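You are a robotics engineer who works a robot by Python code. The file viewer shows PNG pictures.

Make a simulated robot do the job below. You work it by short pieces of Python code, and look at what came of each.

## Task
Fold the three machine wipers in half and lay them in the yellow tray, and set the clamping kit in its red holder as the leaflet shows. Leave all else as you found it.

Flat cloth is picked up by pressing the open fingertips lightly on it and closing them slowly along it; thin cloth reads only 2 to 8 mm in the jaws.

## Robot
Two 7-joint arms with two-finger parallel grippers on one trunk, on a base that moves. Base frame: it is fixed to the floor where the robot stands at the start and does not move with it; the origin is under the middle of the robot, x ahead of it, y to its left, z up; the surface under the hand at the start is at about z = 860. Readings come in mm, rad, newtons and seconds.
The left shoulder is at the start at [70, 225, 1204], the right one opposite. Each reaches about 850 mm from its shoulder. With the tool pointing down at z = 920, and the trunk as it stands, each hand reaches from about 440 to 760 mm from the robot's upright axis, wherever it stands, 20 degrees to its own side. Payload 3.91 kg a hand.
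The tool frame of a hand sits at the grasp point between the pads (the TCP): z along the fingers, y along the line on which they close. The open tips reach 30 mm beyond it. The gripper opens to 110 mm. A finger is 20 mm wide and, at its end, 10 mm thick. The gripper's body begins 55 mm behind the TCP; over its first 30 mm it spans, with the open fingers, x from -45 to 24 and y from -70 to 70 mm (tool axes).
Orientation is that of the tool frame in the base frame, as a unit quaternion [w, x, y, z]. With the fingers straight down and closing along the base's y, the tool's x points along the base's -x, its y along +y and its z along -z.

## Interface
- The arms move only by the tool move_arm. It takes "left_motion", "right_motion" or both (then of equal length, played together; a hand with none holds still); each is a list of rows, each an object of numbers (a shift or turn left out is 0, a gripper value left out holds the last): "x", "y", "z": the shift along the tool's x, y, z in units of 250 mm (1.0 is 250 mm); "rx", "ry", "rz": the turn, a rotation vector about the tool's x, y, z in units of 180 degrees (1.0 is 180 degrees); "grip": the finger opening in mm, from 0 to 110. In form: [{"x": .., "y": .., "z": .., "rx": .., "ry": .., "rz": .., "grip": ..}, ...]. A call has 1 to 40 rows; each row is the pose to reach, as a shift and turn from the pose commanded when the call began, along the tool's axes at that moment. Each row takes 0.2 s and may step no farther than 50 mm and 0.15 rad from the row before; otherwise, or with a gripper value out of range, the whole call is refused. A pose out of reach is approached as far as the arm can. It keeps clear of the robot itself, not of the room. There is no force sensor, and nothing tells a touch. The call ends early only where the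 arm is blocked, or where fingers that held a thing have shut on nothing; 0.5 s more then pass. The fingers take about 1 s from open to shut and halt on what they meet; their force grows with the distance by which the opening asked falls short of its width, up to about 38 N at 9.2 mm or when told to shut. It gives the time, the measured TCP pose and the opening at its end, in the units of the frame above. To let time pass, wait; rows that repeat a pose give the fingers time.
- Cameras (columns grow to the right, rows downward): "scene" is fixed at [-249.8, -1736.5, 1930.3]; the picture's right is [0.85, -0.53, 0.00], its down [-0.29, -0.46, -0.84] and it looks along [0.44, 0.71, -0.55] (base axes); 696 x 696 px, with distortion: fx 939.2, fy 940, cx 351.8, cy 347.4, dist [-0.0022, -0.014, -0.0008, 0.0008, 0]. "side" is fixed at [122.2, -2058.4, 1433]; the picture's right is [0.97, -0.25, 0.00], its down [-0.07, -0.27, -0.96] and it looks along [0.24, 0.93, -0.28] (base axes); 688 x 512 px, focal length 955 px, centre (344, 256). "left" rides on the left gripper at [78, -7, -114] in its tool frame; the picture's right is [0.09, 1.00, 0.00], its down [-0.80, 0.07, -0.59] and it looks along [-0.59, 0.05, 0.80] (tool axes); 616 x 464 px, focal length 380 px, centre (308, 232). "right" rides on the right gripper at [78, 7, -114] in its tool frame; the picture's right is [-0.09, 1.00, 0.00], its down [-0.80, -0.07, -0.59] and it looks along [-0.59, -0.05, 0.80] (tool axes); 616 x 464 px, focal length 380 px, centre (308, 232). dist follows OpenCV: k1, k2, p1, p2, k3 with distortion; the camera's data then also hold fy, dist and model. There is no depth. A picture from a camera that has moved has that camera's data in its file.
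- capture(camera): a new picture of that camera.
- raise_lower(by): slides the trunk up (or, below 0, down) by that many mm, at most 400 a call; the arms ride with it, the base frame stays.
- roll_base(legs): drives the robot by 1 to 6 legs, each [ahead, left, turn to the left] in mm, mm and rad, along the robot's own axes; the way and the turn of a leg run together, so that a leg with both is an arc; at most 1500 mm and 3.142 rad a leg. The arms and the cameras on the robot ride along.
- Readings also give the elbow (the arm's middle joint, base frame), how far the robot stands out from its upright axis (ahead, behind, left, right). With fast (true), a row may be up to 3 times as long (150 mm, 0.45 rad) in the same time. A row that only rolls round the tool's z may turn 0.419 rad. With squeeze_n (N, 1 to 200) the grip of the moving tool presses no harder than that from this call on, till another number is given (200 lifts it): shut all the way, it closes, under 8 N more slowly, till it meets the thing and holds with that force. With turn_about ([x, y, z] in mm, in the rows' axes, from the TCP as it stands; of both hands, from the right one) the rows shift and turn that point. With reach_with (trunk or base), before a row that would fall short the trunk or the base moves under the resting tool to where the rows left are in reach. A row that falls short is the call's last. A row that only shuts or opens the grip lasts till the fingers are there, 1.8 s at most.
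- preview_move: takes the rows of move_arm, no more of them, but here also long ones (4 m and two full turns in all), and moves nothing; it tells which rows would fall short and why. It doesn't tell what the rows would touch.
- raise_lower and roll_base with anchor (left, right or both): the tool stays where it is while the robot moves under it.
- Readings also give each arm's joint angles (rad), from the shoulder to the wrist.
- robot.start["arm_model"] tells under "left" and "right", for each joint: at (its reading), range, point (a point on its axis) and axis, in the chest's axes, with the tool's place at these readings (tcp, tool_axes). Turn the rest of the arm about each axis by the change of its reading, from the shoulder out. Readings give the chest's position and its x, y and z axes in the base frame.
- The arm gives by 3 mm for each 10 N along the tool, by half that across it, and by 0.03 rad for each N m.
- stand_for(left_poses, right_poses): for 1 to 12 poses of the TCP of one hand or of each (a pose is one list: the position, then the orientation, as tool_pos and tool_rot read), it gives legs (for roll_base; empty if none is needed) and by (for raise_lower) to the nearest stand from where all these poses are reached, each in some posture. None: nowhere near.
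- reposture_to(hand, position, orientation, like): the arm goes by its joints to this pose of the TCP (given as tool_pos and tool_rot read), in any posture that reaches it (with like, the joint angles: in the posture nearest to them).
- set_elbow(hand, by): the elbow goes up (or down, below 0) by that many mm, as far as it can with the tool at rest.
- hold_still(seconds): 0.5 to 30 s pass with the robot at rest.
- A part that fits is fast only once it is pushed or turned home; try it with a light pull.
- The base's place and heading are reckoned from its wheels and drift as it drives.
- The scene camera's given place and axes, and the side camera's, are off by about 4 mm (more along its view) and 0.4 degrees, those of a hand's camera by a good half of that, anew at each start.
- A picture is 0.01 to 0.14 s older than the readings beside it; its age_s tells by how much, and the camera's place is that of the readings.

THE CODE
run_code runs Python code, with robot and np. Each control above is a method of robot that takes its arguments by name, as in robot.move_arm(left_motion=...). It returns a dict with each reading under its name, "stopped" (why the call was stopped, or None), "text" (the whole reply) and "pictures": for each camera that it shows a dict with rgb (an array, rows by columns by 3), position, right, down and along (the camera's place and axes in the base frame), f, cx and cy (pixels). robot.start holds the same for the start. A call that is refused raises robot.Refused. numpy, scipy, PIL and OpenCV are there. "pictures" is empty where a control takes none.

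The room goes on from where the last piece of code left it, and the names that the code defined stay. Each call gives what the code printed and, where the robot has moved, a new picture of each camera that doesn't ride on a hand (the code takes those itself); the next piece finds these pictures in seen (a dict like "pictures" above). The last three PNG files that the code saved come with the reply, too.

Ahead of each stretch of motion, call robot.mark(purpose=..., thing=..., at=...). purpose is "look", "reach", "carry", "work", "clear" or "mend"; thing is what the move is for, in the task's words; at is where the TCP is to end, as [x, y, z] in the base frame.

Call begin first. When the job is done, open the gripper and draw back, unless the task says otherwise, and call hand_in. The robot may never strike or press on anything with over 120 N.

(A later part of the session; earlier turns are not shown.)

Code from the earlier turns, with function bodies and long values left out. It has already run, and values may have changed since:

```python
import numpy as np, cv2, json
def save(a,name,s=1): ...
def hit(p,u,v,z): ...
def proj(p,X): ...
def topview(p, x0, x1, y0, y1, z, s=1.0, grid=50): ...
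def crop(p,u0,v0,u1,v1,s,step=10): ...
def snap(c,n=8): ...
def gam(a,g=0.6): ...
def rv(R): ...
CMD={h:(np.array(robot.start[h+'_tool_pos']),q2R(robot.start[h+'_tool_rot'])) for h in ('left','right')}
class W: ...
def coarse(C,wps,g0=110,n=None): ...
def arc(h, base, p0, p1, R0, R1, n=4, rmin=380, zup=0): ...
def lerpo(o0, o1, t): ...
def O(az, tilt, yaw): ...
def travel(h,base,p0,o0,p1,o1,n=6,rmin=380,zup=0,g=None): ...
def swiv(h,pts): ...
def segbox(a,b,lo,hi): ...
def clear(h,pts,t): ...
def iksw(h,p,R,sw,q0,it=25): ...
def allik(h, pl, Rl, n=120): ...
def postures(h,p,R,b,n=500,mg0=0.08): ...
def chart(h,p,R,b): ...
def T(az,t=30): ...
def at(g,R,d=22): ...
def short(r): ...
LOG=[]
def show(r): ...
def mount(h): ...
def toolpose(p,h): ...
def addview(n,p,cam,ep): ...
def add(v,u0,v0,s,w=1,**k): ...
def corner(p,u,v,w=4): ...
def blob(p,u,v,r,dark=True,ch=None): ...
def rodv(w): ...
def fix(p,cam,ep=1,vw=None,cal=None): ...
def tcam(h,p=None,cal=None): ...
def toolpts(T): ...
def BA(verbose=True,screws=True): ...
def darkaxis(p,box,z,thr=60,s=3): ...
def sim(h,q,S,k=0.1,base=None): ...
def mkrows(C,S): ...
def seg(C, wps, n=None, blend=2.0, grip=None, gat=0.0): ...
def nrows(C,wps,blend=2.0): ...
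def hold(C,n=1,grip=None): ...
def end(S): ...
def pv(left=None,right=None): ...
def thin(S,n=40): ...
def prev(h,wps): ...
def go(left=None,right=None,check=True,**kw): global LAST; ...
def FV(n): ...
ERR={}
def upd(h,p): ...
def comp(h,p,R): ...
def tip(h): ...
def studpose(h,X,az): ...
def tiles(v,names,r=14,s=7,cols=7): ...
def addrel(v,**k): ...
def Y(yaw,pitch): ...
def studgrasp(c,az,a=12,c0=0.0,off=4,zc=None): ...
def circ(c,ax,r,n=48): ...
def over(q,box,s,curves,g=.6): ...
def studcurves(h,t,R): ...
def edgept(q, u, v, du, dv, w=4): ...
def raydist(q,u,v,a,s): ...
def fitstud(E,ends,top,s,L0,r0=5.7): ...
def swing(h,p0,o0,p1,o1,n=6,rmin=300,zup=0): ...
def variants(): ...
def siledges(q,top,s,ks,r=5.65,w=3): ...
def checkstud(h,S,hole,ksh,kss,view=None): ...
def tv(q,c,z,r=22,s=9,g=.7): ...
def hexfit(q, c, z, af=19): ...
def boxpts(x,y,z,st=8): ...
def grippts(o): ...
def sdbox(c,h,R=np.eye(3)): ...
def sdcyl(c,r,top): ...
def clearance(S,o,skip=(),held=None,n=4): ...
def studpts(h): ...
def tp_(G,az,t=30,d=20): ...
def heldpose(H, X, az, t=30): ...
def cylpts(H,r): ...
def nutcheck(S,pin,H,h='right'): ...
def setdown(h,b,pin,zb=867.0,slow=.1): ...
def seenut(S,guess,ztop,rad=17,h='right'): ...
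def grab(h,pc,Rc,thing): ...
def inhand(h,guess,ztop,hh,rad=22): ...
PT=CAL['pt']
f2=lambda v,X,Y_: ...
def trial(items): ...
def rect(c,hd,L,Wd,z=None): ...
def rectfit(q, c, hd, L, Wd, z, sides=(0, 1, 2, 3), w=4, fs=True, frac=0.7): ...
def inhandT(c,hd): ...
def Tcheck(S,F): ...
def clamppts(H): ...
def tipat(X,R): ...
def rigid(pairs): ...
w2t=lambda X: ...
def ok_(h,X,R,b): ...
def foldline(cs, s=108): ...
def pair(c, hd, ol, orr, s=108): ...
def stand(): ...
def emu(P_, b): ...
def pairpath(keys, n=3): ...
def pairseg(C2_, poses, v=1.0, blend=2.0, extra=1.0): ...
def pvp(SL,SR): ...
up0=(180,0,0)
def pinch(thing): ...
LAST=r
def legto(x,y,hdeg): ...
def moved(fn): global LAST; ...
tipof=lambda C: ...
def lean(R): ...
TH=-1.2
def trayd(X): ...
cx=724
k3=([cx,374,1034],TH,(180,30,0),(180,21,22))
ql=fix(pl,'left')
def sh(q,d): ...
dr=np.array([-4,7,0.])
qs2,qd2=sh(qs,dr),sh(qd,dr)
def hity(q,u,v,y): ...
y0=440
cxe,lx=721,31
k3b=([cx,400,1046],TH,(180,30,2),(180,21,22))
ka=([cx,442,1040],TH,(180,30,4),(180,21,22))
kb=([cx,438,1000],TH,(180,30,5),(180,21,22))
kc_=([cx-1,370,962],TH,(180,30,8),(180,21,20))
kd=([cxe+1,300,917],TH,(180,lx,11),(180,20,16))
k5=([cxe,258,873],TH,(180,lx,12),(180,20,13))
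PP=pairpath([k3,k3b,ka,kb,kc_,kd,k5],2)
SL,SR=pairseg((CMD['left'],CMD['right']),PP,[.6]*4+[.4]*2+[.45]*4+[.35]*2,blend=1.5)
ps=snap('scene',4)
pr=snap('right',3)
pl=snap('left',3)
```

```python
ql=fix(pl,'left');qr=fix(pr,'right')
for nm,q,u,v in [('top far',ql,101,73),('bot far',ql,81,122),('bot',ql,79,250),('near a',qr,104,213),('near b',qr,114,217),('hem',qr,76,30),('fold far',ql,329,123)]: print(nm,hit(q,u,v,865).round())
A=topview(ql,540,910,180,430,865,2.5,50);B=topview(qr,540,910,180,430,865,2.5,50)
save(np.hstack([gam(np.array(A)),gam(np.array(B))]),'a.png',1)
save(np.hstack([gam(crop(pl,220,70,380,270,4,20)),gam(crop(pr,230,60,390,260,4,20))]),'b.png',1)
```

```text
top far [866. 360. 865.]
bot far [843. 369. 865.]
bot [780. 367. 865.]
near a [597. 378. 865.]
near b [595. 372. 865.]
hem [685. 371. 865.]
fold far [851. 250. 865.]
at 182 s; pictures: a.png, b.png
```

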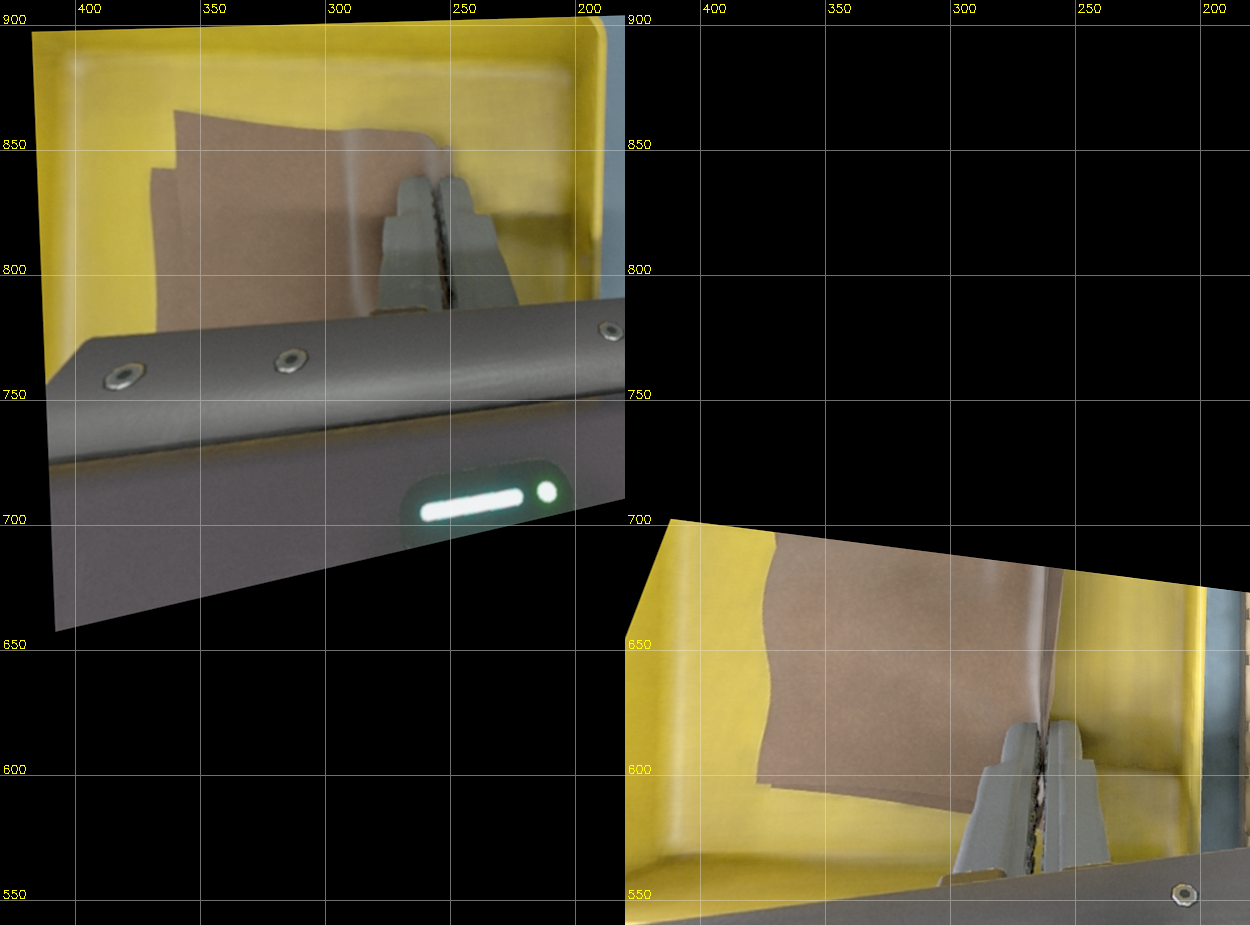

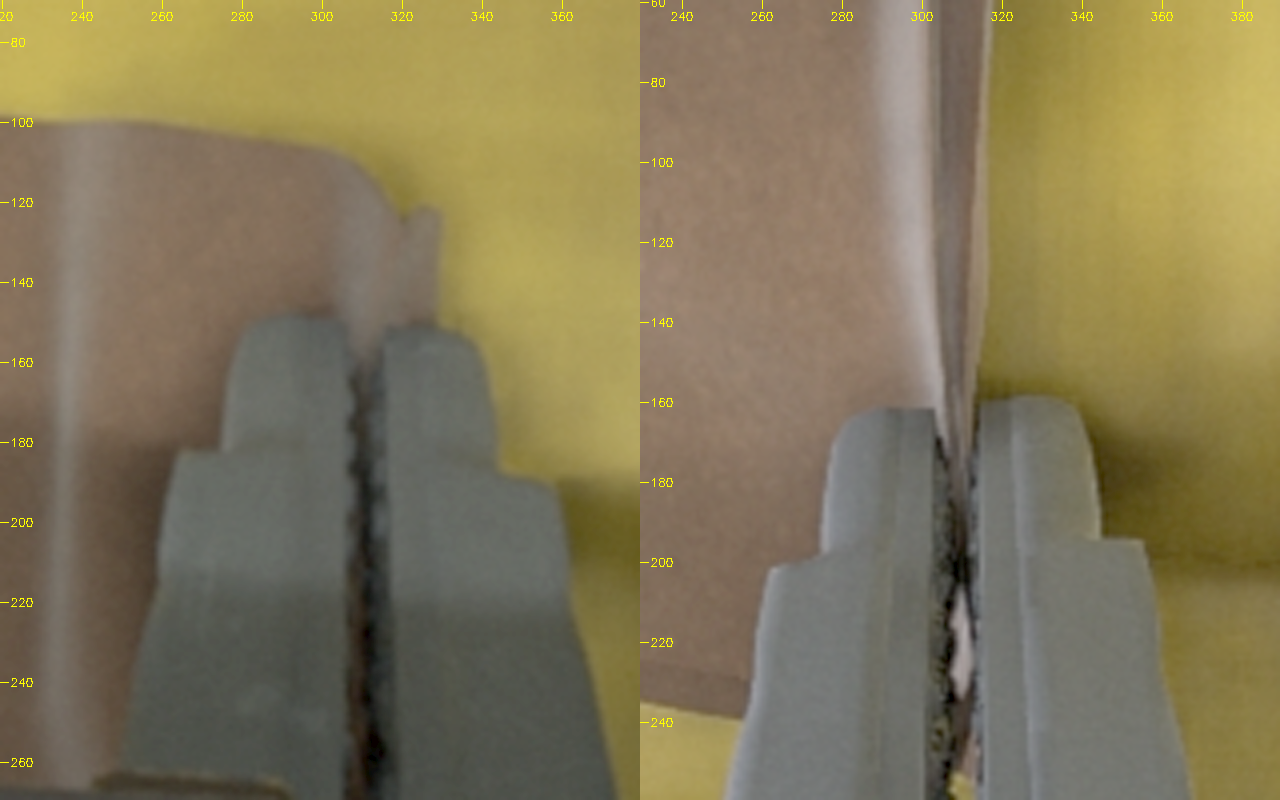

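```python
k6=([cxe,246,875],TH,(180,lx,10),(180,20,11));k7=([cxe-4,244,905],TH,(180,lx,9),(180,20,11));k8=([cxe-15,285,1010],TH+3,(180,28,6),(180,20,14))
PP=pairpath([k5,k6,k7,k8],2)
SL,SR=pairseg((CMD['left'],CMD['right']),PP,[.25]*2+[.4]*2+[.9]*2,blend=1.2)
print(len(SL),pvp(SL,SR));print(np.array([tipof(a) for a in SR]).round())
print(clearance(SL,14,skip=('table',),n=2),clearance(SR,14,skip=('table',),n=2))
cO=[PT[k]+dr for k in('or4','or3','or2','or1')];a_,b_,hO=foldline(cO);cOc=(a_+b_)/2;print(a_,b_,hO)
print({k:v for k,v in PT.items() if k[:2]=='br'})
k9=([600,230,1020],40,(180,24,0),(180,20,14));k10=([450,140,980],75,(180,8,0),(180,8,0));k11=([*cOc[:2],910],hO,up0,up0);k12=([*cOc[:2],860],hO,up0,up0)
PP2=pairpath([k5,k6,k7,k8,k9,k10,k11,k12],2)
SL2,SR2=pairseg((CMD['left'],CMD['right']),PP2,1)
print(len(SL2),pvp(SL2,SR2))
```

```text
7 OK
[[ 613.  256.  874.]
 [ 612.  248.  881.]
 [ 610.  247.  898.]
 [ 607.  253.  926.]
 [ 603.  266.  962.]
 [ 599.  277.  997.]
 [ 598.  282. 1010.]]
[('tray', (10.6, 'finger', 2)), ('leaflet', (27.0, 'body', 2))] [('tray', (10.7, 'finger', 2)), ('strips', (19.3, 'finger', 2))]
[372.81 220.95 861.41] [358.88   5.39 861.41] 86.30372405254288
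{'br1': array([ 501.  , -427.52,  862.38]), 'br2': array([ 488.65, -697.65,  861.12]), 'br3': array([ 216.22, -680.3 ,  861.52]), 'br4': array([ 228.61, -411.68,  861.5 ])}
20 OK
at 182 s; pictures: scene, side
```

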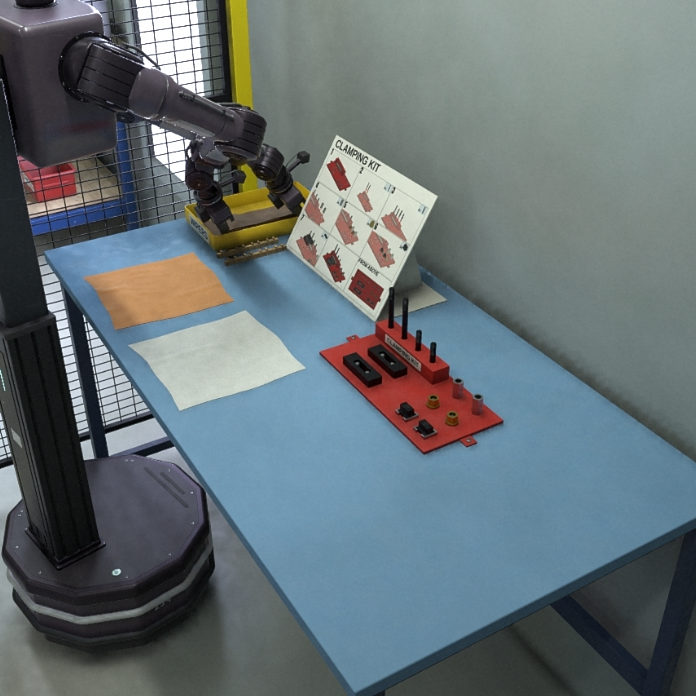

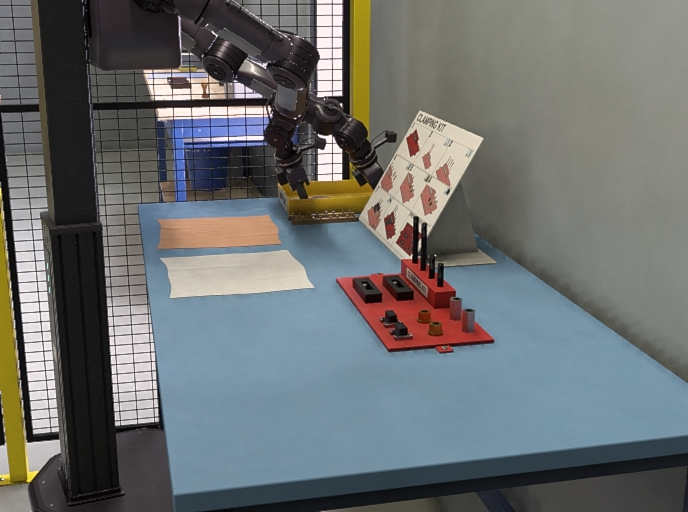

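```python
k8=([cxe-22,262,1000],TH+3,(180,27,8),(180,19,12))
PP=pairpath([k5,k6,k7,k8],2)
SL,SR=pairseg((CMD['left'],CMD['right']),PP,[.2]*2+[.4]*2+[.9]*2,blend=1.0)
SL=hold(CMD['left'],1,14)+SL;SR=hold(CMD['right'],1,14)+SR
print(np.array([tipof(a) for a in SR]).round(),[a[2] for a in SR])
robot.mark(purpose='clear',thing='brown machine wiper',at=end(SR)[0].round().tolist())
r=go(SL,SR)
ps=snap('scene',4);pd=snap('side',4);pr=snap('right',4);pl=snap('left',4)
ql=fix(pl,'left');qr=fix(pr,'right')
save(np.hstack([pl['rgb'],pr['rgb']]),'h.png',1)
save(gam(crop(ps,170,160,340,270,6,20)),'a.png',1)
A=topview(ql,540,910,180,430,866,2.5,50);B=topview(qr,540,910,180,430,866,2.5,50)
save(np.hstack([gam(np.array(A)),gam(np.array(B))]),'b.png',1)
```

```text
[[ 613.  260.  873.]
 [ 613.  257.  874.]
 [ 613.  249.  877.]
 [ 611.  247.  892.]
 [ 607.  248.  914.]
 [ 601.  252.  949.]
 [ 594.  257.  985.]
 [ 591.  259. 1000.]] [14, None, None, None, None, None, None, None]
rows 8 t 184.7 stopped None chest [160.1, 102.2, 1425.4]
  left [792.4, 260.1, 1027.0] err [-0.97 -1.27  0.55] rot err mrad [-2.  -7.4 -3.5] open 14.0 q [0.74, 0.12, -0.75, 1.1, -0.58, -1.18, -2.04] elbow [388.0, 394.0, 1215.0]
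  right [580.4, 252.3, 1025.5] err [-0.96 -0.18 -2.22] rot err mrad [-8.4 -0.2  7.9] open 13.7 q [1.16, 0.17, -1.6, 1.58, -1.2, -0.73, -0.18] elbow [537.0, -90.0, 1304.0]
{"left joints allow a turn about the tool's z of": [2.618, -1.047], "right joints allow a turn about the tool's z of": [4.538, -0.349]}
at 185 s; pictures: scene, side, h.png, a.png, b.png
```

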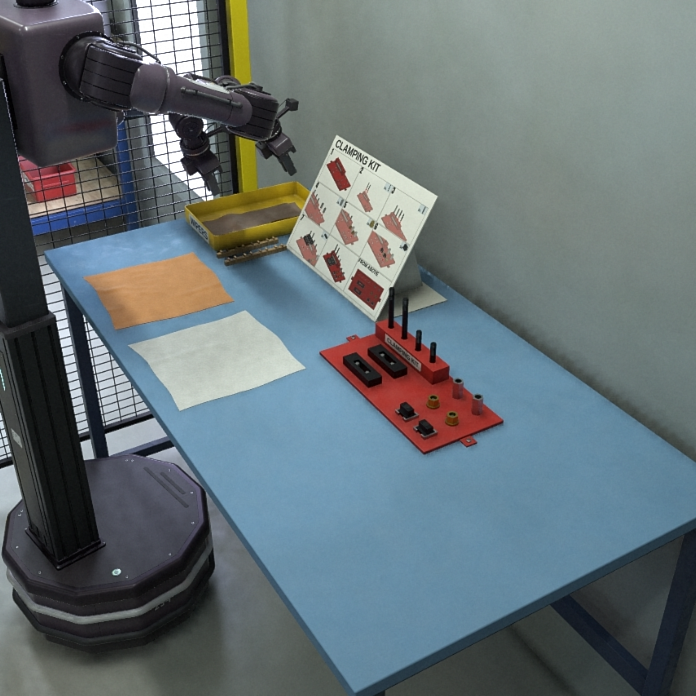

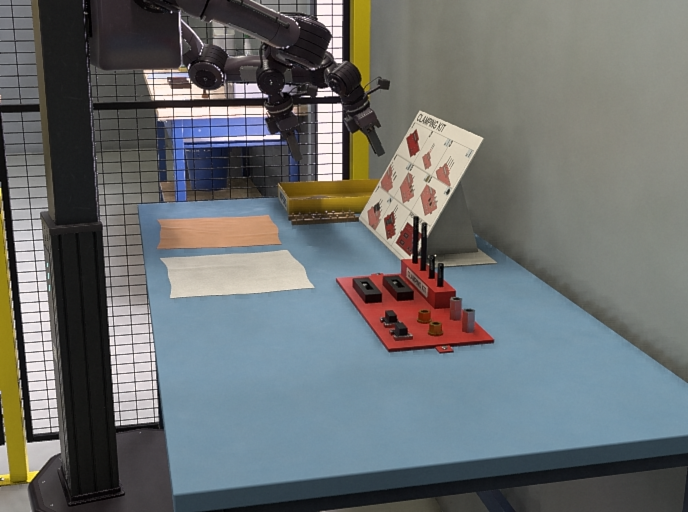

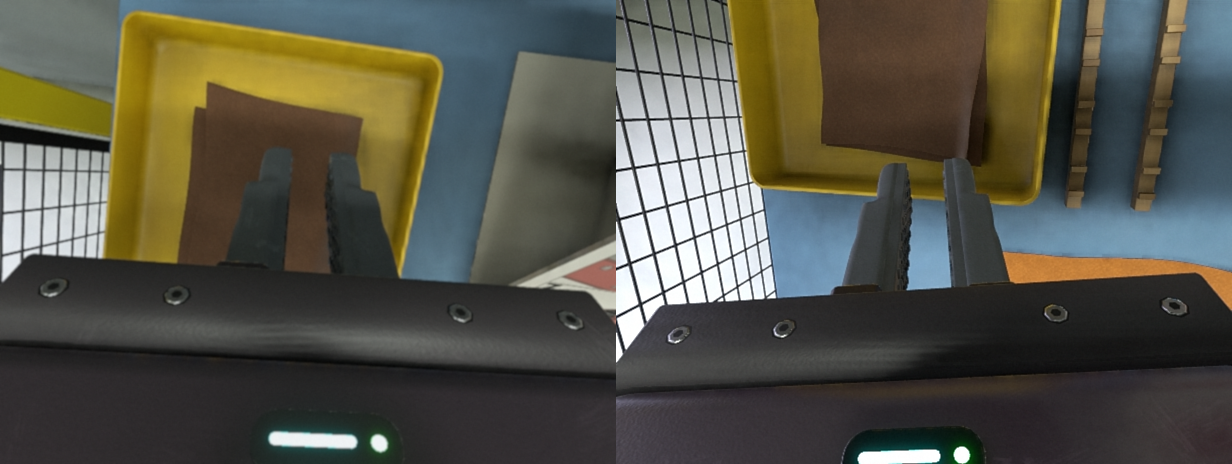

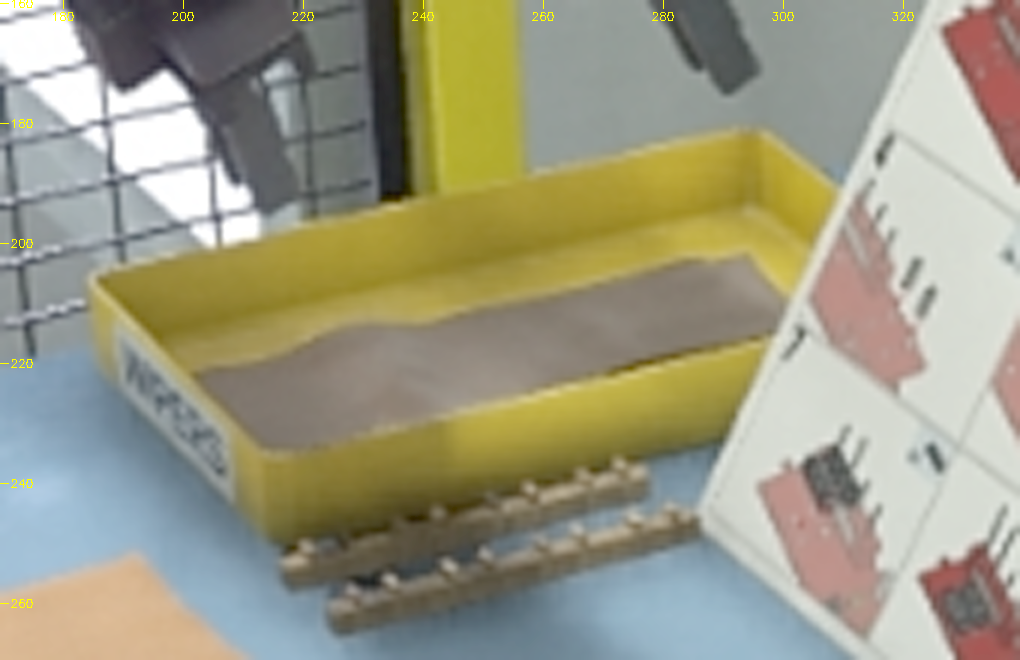

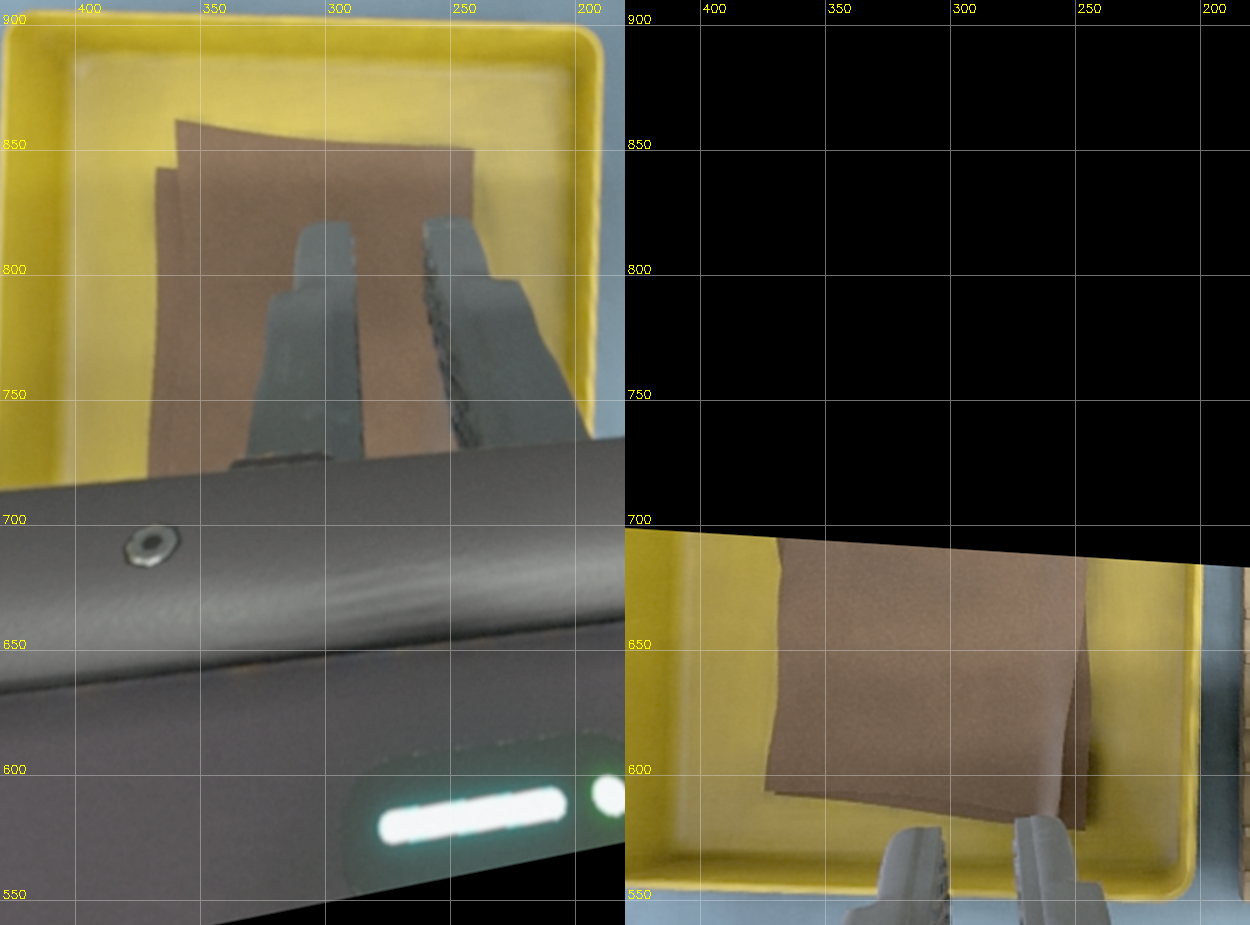

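```python
pr=snap('right',10);ps=snap('scene',12);qs2=sh(fix(ps,'scene'),dr);qr=fix(pr,'right')
def stretch(a,lo=1,hi=99):
    a=np.array(a).astype(float);l,h=np.percentile(a,[lo,hi]);return np.clip((a-l)/(h-l)*255,0,255).astype(np.uint8)
save(gam(crop(pr,190,0,400,190,5,20),0.5),'a.png',1)
save(gam(crop(ps,195,195,305,240,11,10),0.7),'b.png',1)
for u,v in [(202,221.2),(215,218.5),(222,215),(230,213),(237,213.3),(243,212.8),(260,208.7),(280,203.8),(285,202.8)]: print(u,v,hity(qs2,u,v,370).round(1))
```

```text
202 221.2 [597.6 370.  867.9]
215 218.5 [634.6 370.  866.2]
222 215 [655.2 370.  871.1]
230 213 [678.5 370.  871.1]
237 213.3 [698.6 370.  865.3]
243 212.8 [716.1 370.  862.4]
260 208.7 [766.9 370.  861.8]
280 203.8 [827.9 370.  861.3]
285 202.8 [843.4 370.  860.6]
at 185 s; pictures: a.png, b.png
```

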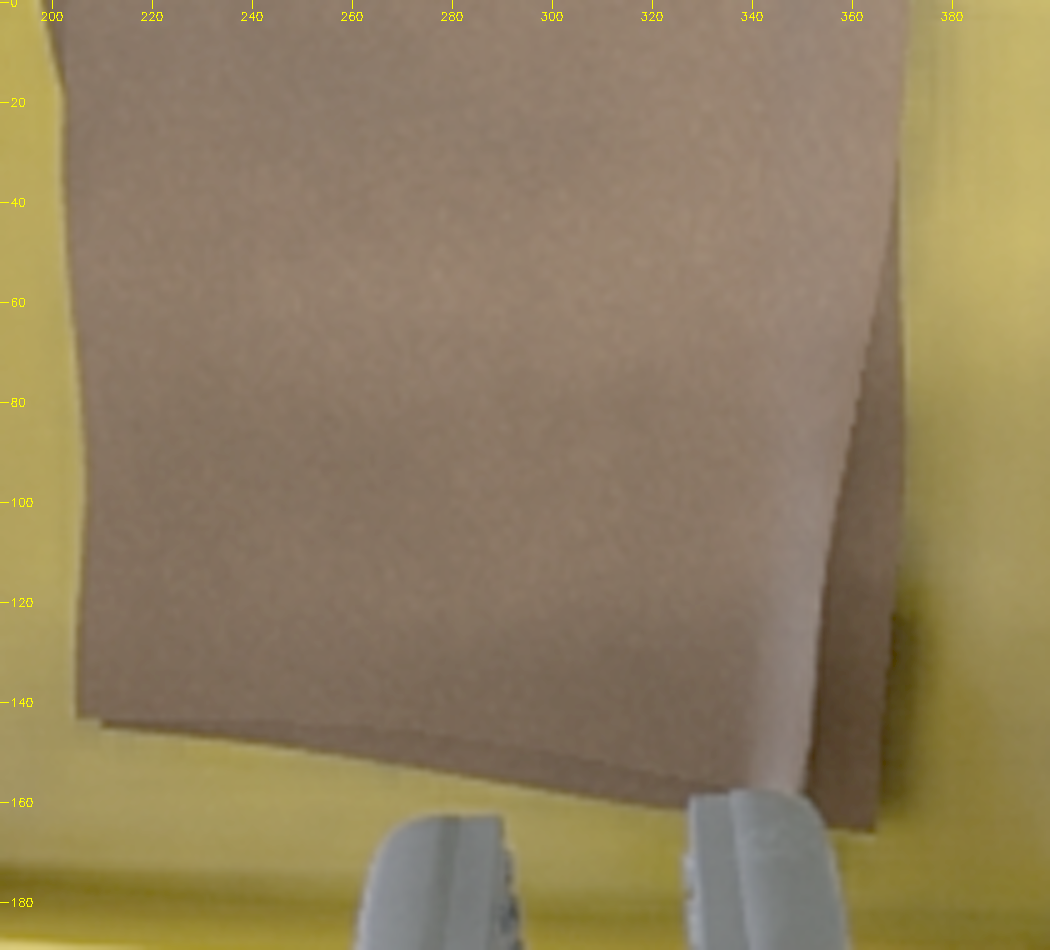

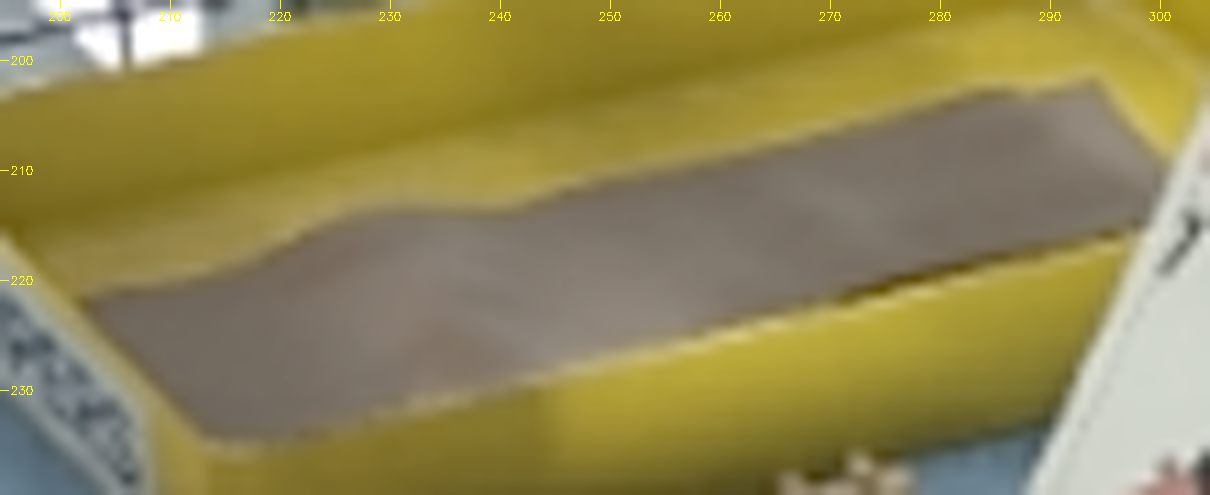

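```python
import io,contextlib
def laykeys(Lo,Ro,zend=876,cx=722,cxe=719,Lx0=None,Rx0=None):
    lx,ly=Lo;rx,ry=Ro;l0=Lx0 or lx;r0=Rx0 if Rx0 is not None else rx
    return [([cx,400,1050],TH,(180,l0,0),(180,r0,ry)),([cx,436,1042],TH,(180,l0,0),(180,r0,ry)),([cx,433,1000],TH,(180,l0,0),(180,r0,ry)),([cx,370,962],TH,(180,l0,ly/2),(180,r0,ry)),([cxe,300,917],TH,(180,lx,ly),(180,rx,ry)),([cxe,260,zend],TH,(180,lx,ly),(180,rx,ry)),([cxe,250,zend+3],TH,(180,lx,ly),(180,rx,ry-2))]
for Lo,Ro,l0,r0 in [((30,6),(4,22),24,4),((30,6),(8,22),24,8),((30,4),(10,20),26,10),((30,0),(5,18),24,5),((30,10),(12,22),26,12)]:
    ks=laykeys(Lo,Ro,Lx0=l0,Rx0=r0)
    PP=pairpath([k8]+ks,2);SL,SR=pairseg((CMD['left'],CMD['right']),PP,.6)
    print(Lo,Ro,l0,r0,len(SL),pvp(SL,SR));print('    ',clearance(SL,14,skip=('table',),n=2),clearance(SR,14,skip=('table',),n=2))
```

```text
(30, 6) (4, 22) 24 4 20 OK
     [('tray', (16.6, 'finger', 20)), ('leaflet', (39.2, 'body', 20))] [('tray', (9.0, 'finger', 20)), ('strips', (19.3, 'finger', 20))]
(30, 6) (8, 22) 24 8 20 OK
     [('tray', (16.6, 'finger', 20)), ('leaflet', (39.2, 'body', 20))] [('tray', (8.9, 'finger', 20)), ('strips', (19.0, 'finger', 20))]
(30, 4) (10, 20) 26 10 19 right hand would fall short: row 9 (row 9: the arm would meet the robot's body; short by 4.0 mm and 0.0 rad; another posture of the arm reaches the last pose
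     [('tray', (17.7, 'finger', 19)), ('leaflet', (43.7, 'body', 19))] [('tray', (10.1, 'finger', 19)), ('strips', (19.7, 'finger', 19))]
(30, 0) (5, 18) 24 5 20 right hand would fall short: row 8,9,10,11 (row 8: the arm would meet the robot's body; short by 4.0 mm and 0.0 rad; another posture of the arm reaches the last pose
     [('tray', (20.1, 'finger', 20)), ('leaflet', (52.2, 'body', 20))] [('tray', (11.5, 'finger', 20)), ('strips', (20.8, 'finger', 20))]
(30, 10) (12, 22) 26 12 20 OK
     [('tray', (13.9, 'finger', 20)), ('leaflet', (30.5, 'body', 20))] [('tray', (8.7, 'finger', 20)), ('strips', (18.8, 'finger', 20))]
at 185 s; pictures: scene, side
```

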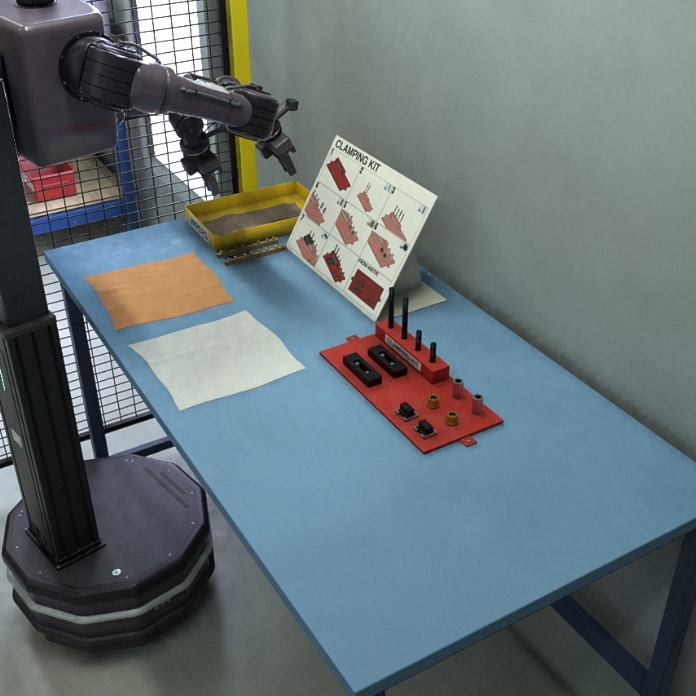

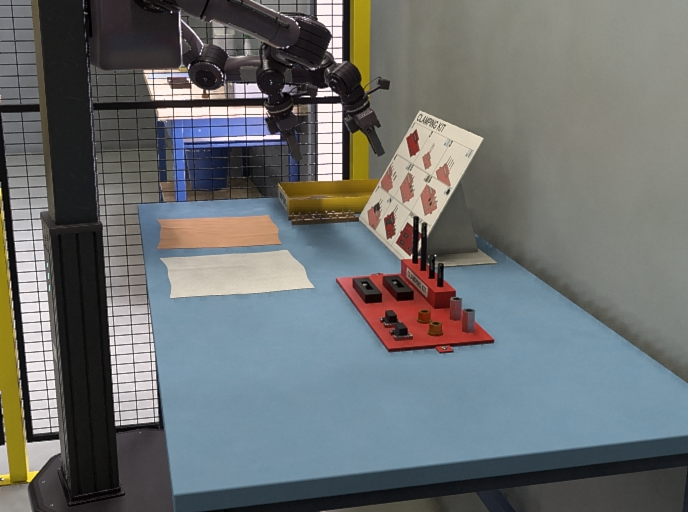

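```python
def laykeys(ls,rx=2,ry=23,zend=876,cx=722,cxe=719):
    return [([cx,400,1052],TH,(180,ls[0],0),(180,rx,ry)),([cx,436,1044],TH,(180,ls[0],0),(180,rx,ry+1)),([cx,433,1000],TH,(180,ls[1],0),(180,rx,ry+2)),([cx,370,962],TH,(180,ls[2],3),(180,rx,ry+1)),([cxe,300,917],TH,(180,ls[3],6),(180,rx,ry)),([cxe,260,zend],TH,(180,ls[4],8),(180,rx,ry-1)),([cxe,250,zend+3],TH,(180,ls[4],8),(180,rx,ry-3))]
for ls in [(20,22,24,27,30),(17,19,22,26,29),(14,17,20,24,28)]:
    ks=laykeys(ls)
    PP=pairpath([k8]+ks,2);SL,SR=pairseg((CMD['left'],CMD['right']),PP,.6)
    print(ls,len(SL),pvp(SL,SR))
def inpl(a,hd): return (180,a*np.cos(np.radians(hd)),a*np.sin(np.radians(hd)))
for a in (0,12,16):
    k9=([590,215,1010],40,(180,20,4),(180,15,10));k10=([450,140,985],75,(180,8,a*.8),(180,6,0));k11=([*cOc[:2],930],hO,inpl(a,hO),up0);k12=([*cOc[:2],860],hO,inpl(a,hO),up0)
    PP2=pairpath([k8,k9,k10,k11,k12],2)
    SL2,SR2=pairseg((CMD['left'],CMD['right']),PP2,1)
    print(a,len(SL2),pvp(SL2,SR2))
```

```text
(20, 22, 24, 27, 30) 20 left hand would fall short: row 19,20 (row 19: the arm would meet the other arm; short by 9.0 mm and 0.0 rad; the last pose is in reach with the trunk moved by -100.0 mm
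(17, 19, 22, 26, 29) 20 left hand would fall short: row 20 (row 20: the arm would meet the other arm; short by 4.0 mm and 0.0 rad; the last pose is in reach with the trunk moved by -100.0 mm
(14, 17, 20, 24, 28) 20 OK
0 17 OK
12 17 OK
16 17 OK
at 185 s; pictures: scene, side
```

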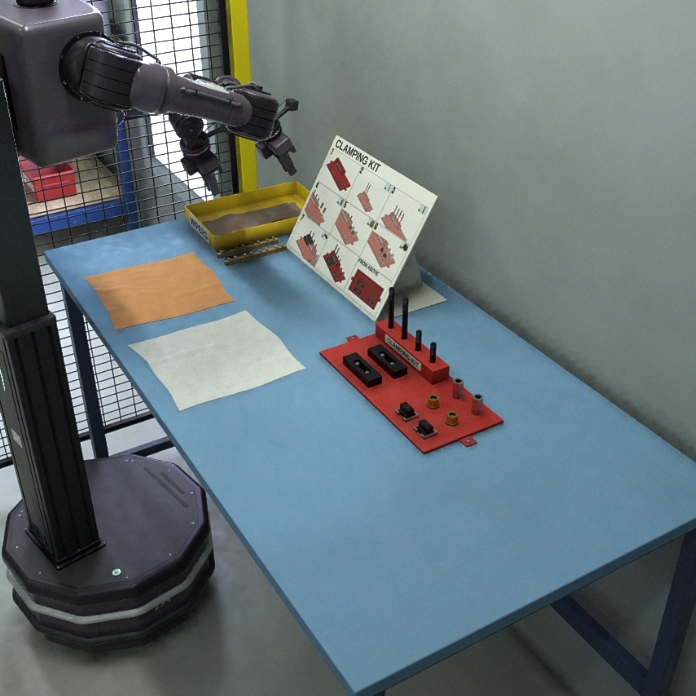

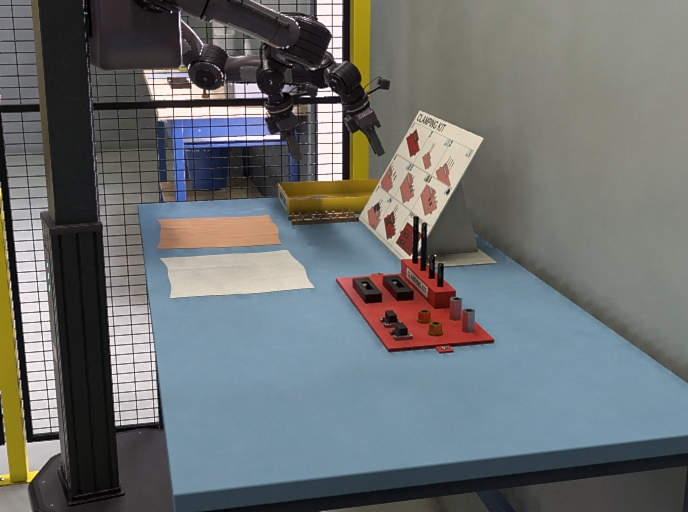

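```python
AL=8
k9=([590,215,1010],40,(180,20,4),(180,15,10));k10=([440,135,980],76,(180,7,AL*.8),(180,5,0));k11=([*cOc[:2],925],hO,inpl(AL,hO),up0)
PP2=pairpath([k8,k9,k10,k11],2)
SL,SR=pairseg((CMD['left'],CMD['right']),PP2,1)
SL[1]=(*SL[1][:2],50);SR[1]=(*SR[1][:2],50)
print(clearance(SL,50,n=2),clearance(SR,50,n=2))
robot.mark(purpose='reach',thing='orange machine wiper',at=(end(SR)[0]-[0,0,65]).round().tolist())
r=go(SL,SR)
pr=snap('right',4);pl=snap('left',4);ql=fix(pl,'left');qr=fix(pr,'right')
save(np.hstack([pl['rgb'],pr['rgb']]),'h.png',1)
for k,q in(('or4',ql),('or1',ql),('or3',qr),('or2',qr)): print(k,proj(q,PT[k]+dr))
```

```text
[('table', (63.3, 'finger', 15)), ('leaflet', (72.2, 'body', 1))] [('table', (64.7, 'finger', 15)), ('tray', (87.1, 'finger', 1))]
rows 15 t 188.2 stopped None chest [156.4, 101.0, 1426.1]
  left [371.0, 215.4, 953.9] err [-1.54 -1.38 -0.81] rot err mrad [-3.8 -3.6 -3.8] open 50.0 q [-0.26, 0.43, -0.81, 2.09, -0.2, -1.68, -0.73] elbow [104.0, 435.0, 1154.0]
  right [359.6, 2.3, 954.5] err [ 0.72 -3.09 -0.5 ] rot err mrad [-5.7  0.2  6.5] open 49.7 q [1.13, 0.65, -2.13, 2.23, -1.08, -0.76, -1.42] elbow [510.0, -235.0, 1311.0]
{"left joints allow a turn about the tool's z of": [2.793, -0.349], "right joints allow a turn about the tool's z of": [4.712, -1.745]}
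or4 [563.12 105.14]
or1 [45.08 58.19]
or3 [548.42 149.76]
or2 [ 87.37 171.97]
at 188 s; pictures: scene, side, h.png
```

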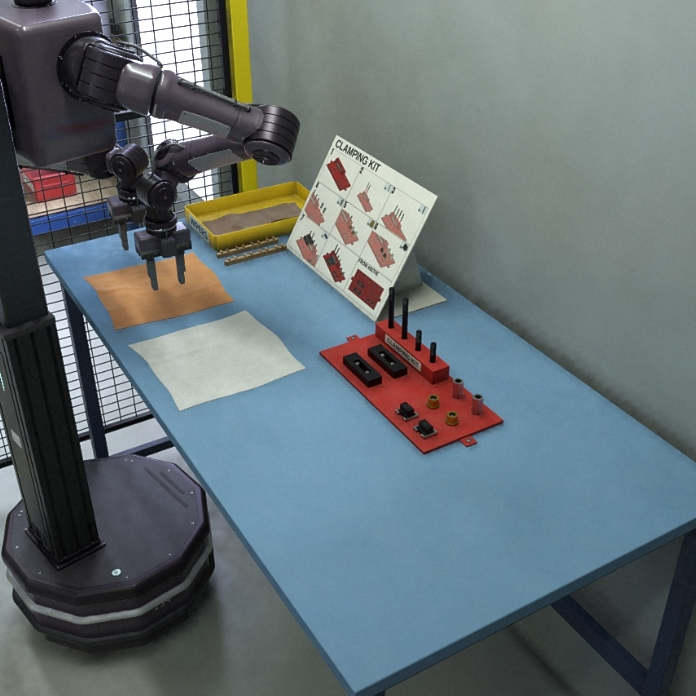

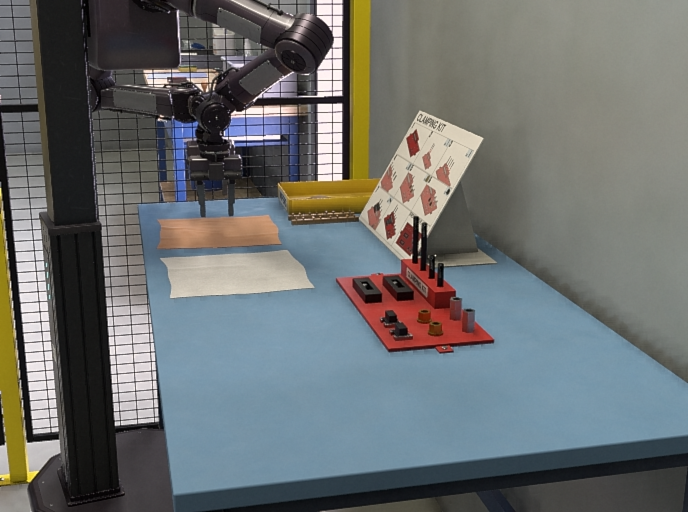

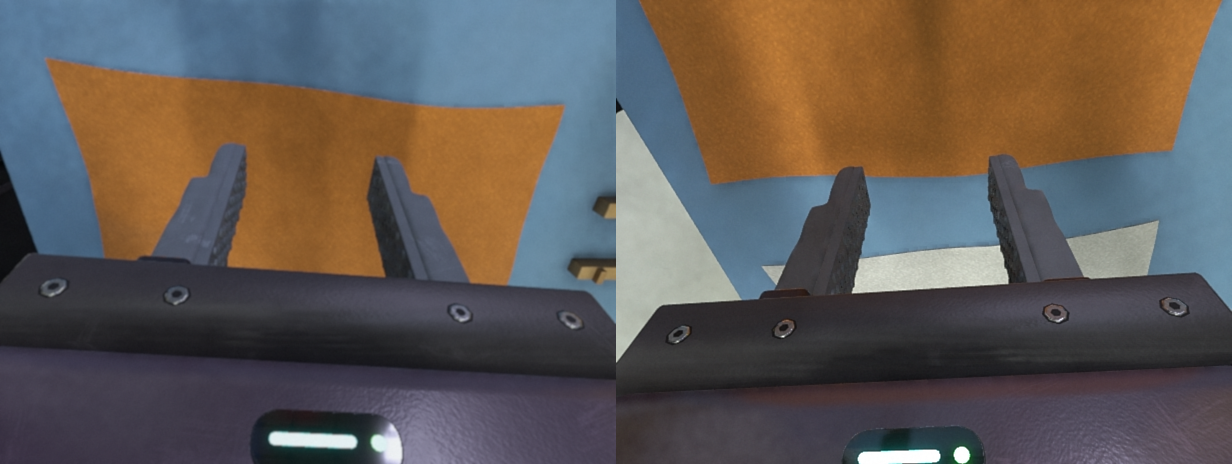

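```python
cs=[hit(ql,565,105,861.5),hit(qr,557.5,150,861.5),hit(qr,94.5,183.5,861.5),hit(ql,45.5,58.5,861.5)]
print(np.array(cs).round(1),[round(np.linalg.norm(cs[i]-cs[(i+1)%4]),1) for i in range(4)])
print('white',hit(qr,542.5,221,861.5),hit(qr,146,266,861.5),PT['wh2'],PT['wh4'])
a_,b_,hO=foldline(cs);cOc=(a_+b_)/2;print(a_,b_,hO)
A=topview(ql,200,540,-60,280,861.5,2,50);B=topview(qr,200,540,-60,280,861.5,2,50)
save(np.hstack([np.array(A),np.array(B)]),'b.png',1)
upd('left',pl);upd('right',pr);print(ERR)
print(LOG[-6]['text'][:300] if False else '')
```

```text
[[511.2 237.5 861.5]
 [498.1 -33.3 861.5]
 [221.9 -15.9 861.5]
 [238.8 255.4 861.5]] [np.float64(271.1), np.float64(276.7), np.float64(271.8), np.float64(273.0)]
white [500.44 -84.21 861.5 ] [226.3  -85.29 861.5 ] [499.65 -89.48 861.55] [226.25 -89.13 861.49]
[373.48 218.78 861.5 ] [361.53   3.11 861.5 ] 86.8284088444706
{'left': (array([-1.49, -1.27, -1.3 ]), array([[ 1.,  0., -0.],
       [-0.,  1.,  0.],
       [ 0., -0.,  1.]])), 'right': (array([ 0.52, -3.39,  0.45]), array([[ 1.  , -0.01,  0.  ],
       [ 0.01,  1.  ,  0.01],
       [-0.  , -0.01,  1.  ]]))}
at 188 s; pictures: b.png
```

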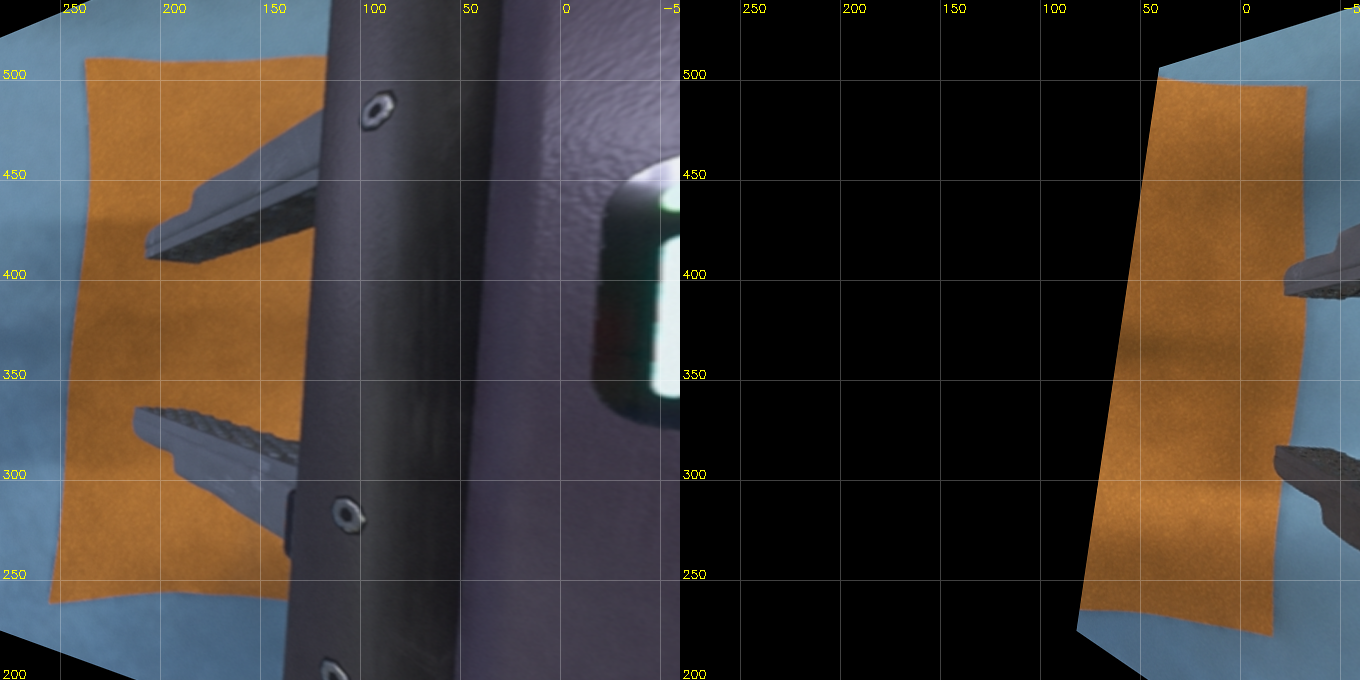

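```python
def touch(c,hd,al,thing,zl=860.5,zr=859.3):
    Pl,Pr=pair([c[0],c[1],0],hd,(180,hd,al),(180,0,0))
    D={}
    for h,P_,z in(('left',Pl,zl),('right',Pr,zr)):
        p,R=comp(h,P_[0]+[0,0,z],P_[1]);e=np.array(LAST[h+'_tool_pos'])-CMD[h][0]-ERR[h][0];p=p-e/2
        D[h]=[W(p+[0,0,12],R,v=.7),W(p,R,v=.25)]
    n=max(nrows(CMD[h],D[h],1.0) for h in D)
    robot.mark(purpose='reach',thing=thing,at=D['right'][-1][0].round().tolist() if not isinstance(D['right'][-1],dict) else None)
    return go(**{h:seg(CMD[h],D[h],n,1.0) for h in D})
print(W([0,0,0],np.eye(3)))
```

```text
<W object at 0x7fa340e996a0>
at 188 s; pictures: none, as the robot has not moved
```

```python
def touch(c,hd,al,thing,zl=860.5,zr=859.3):
    Pl,Pr=pair([c[0],c[1],0],hd,(180,hd,al),(180,0,0))
    D={}
    for h,P_,z in(('left',Pl,zl),('right',Pr,zr)):
        p,R=comp(h,P_[0]+[0,0,z],P_[1]);e=np.array(LAST[h+'_tool_pos'])-CMD[h][0]-ERR[h][0];p=p-e/2
        D[h]=[W(p+[0,0,12],R,v=.7),W(p,R,v=.25)];print(h,'aim',P_[0]+[0,0,z],'cmd',p)
    n=max(nrows(CMD[h],D[h],1.0) for h in D)
    robot.mark(purpose='reach',thing=thing,at=p.round().tolist())
    return go(**{h:seg(CMD[h],D[h],n,1.0) for h in D})
r=touch(cOc,hO,AL,'orange machine wiper')
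pr=snap('right',3);pl=snap('left',3)
for h,p in(('left',pl),('right',pr)):
    t,R=toolpose(p,h);print(h,t,'tips',t+30*R[:,2]+30*R[:,1],t+30*R[:,2]-30*R[:,1])
save(np.hstack([pl['rgb'],pr['rgb']]),'h.png',1)
```

```text
left aim [373.25 214.61 890.21] cmd [374.76 215.93 891.26]
right aim [361.53   3.11 889.3 ] cmd [360.91   6.35 889.32]
rows 4 t 189.4 stopped None chest [156.0, 100.9, 1426.4]
  left [374.0, 213.9, 892.2] err [-0.76 -2.03  0.94] rot err mrad [-4.9 -4.7  0.9] open 50.0 q [-0.19, 0.44, -0.88, 1.89, -0.19, -1.52, -0.66] elbow [122.0, 438.0, 1151.0]
  right [361.9, 3.2, 891.3] err [ 0.99 -3.15  1.98] rot err mrad [-5.5  2.1  3.2] open 49.7 q [1.03, 0.63, -2.2, 2.03, -0.82, -0.78, -1.67] elbow [499.0, -230.0, 1288.0]
{"left joints allow a turn about the tool's z of": [3.316, -5.061], "right joints allow a turn about the tool's z of": [6.283, -1.571]}
left [374.24 214.2  891.64] tips [404.44 216.78 861.95] [344.52 219.78 861.89]
right [361.47   2.9  892.23] tips [391.4    1.15 862.2 ] [331.5    4.64 862.25]
at 189 s; pictures: scene, side, h.png
```

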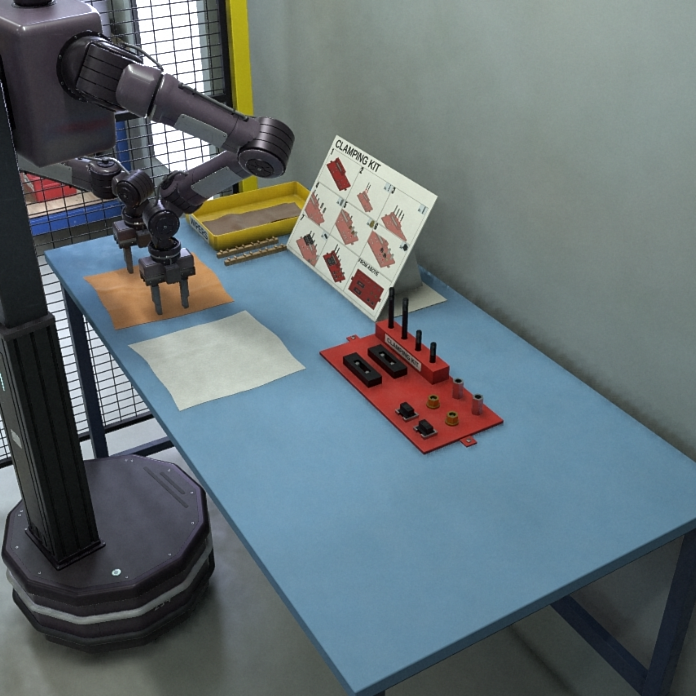

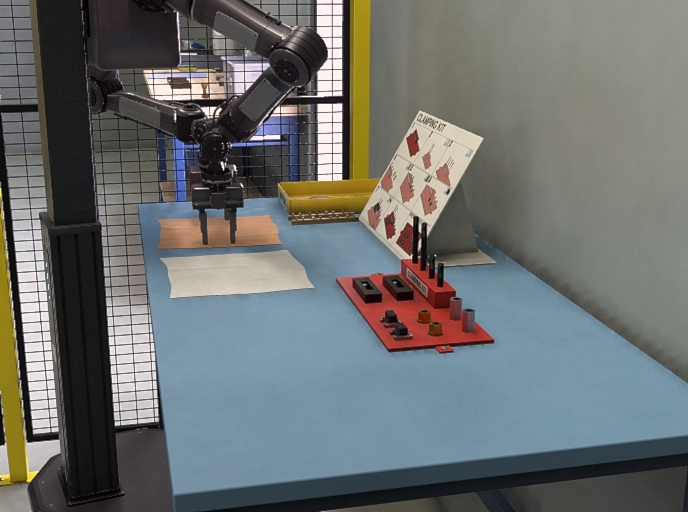

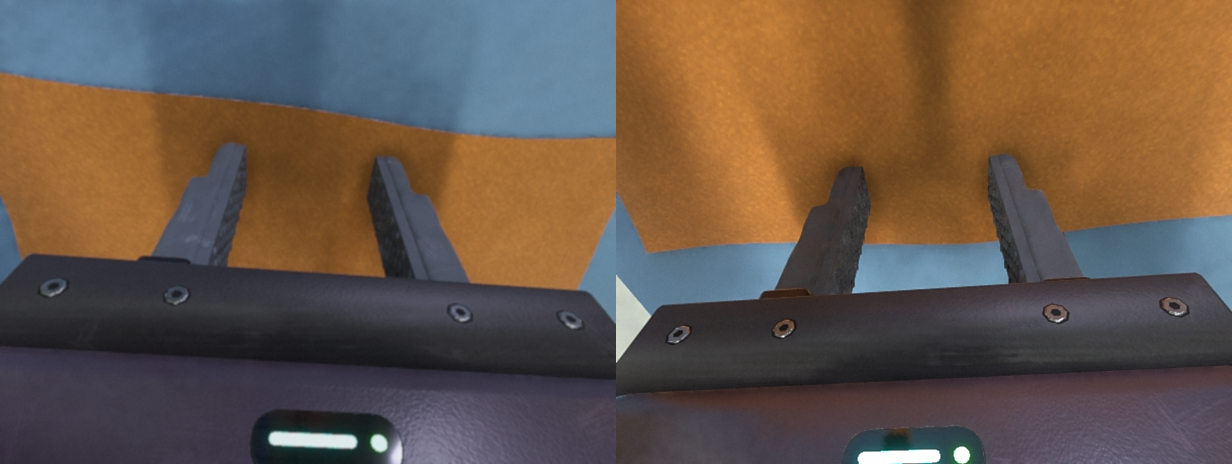

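```python
r=pinch('orange machine wiper')
pr=snap('right',3);pl=snap('left',3);ql=fix(pl,'left');qr=fix(pr,'right')
save(np.hstack([pl['rgb'],pr['rgb']]),'h.png',1)
A=topview(ql,200,540,-60,280,861.5,2,50);B=topview(qr,200,540,-60,280,861.5,2,50)
save(np.hstack([np.array(A),np.array(B)]),'b.png',1)
```

```text
rows 7 t 197.2 stopped None chest [154.9, 101.0, 1426.1]
  left [373.2, 213.4, 892.6] err [-1.56 -2.53  1.82] rot err mrad [-0.6 -3.6  3.8] open 4.1 q [-0.19, 0.43, -0.89, 1.89, -0.19, -1.53, -0.66] elbow [123.0, 438.0, 1150.0]
  right [360.1, 4.3, 891.3] err [-0.81 -2.05  2.46] rot err mrad [-5.6 -0.8  8.8] open 2.7 q [1.03, 0.62, -2.19, 2.03, -0.83, -0.78, -1.67] elbow [500.0, -229.0, 1287.0]
{"left joints allow a turn about the tool's z of": [3.316, -5.061], "right joints allow a turn about the tool's z of": [6.283, -1.571]}
at 197 s; pictures: scene, side, h.png, b.png
```

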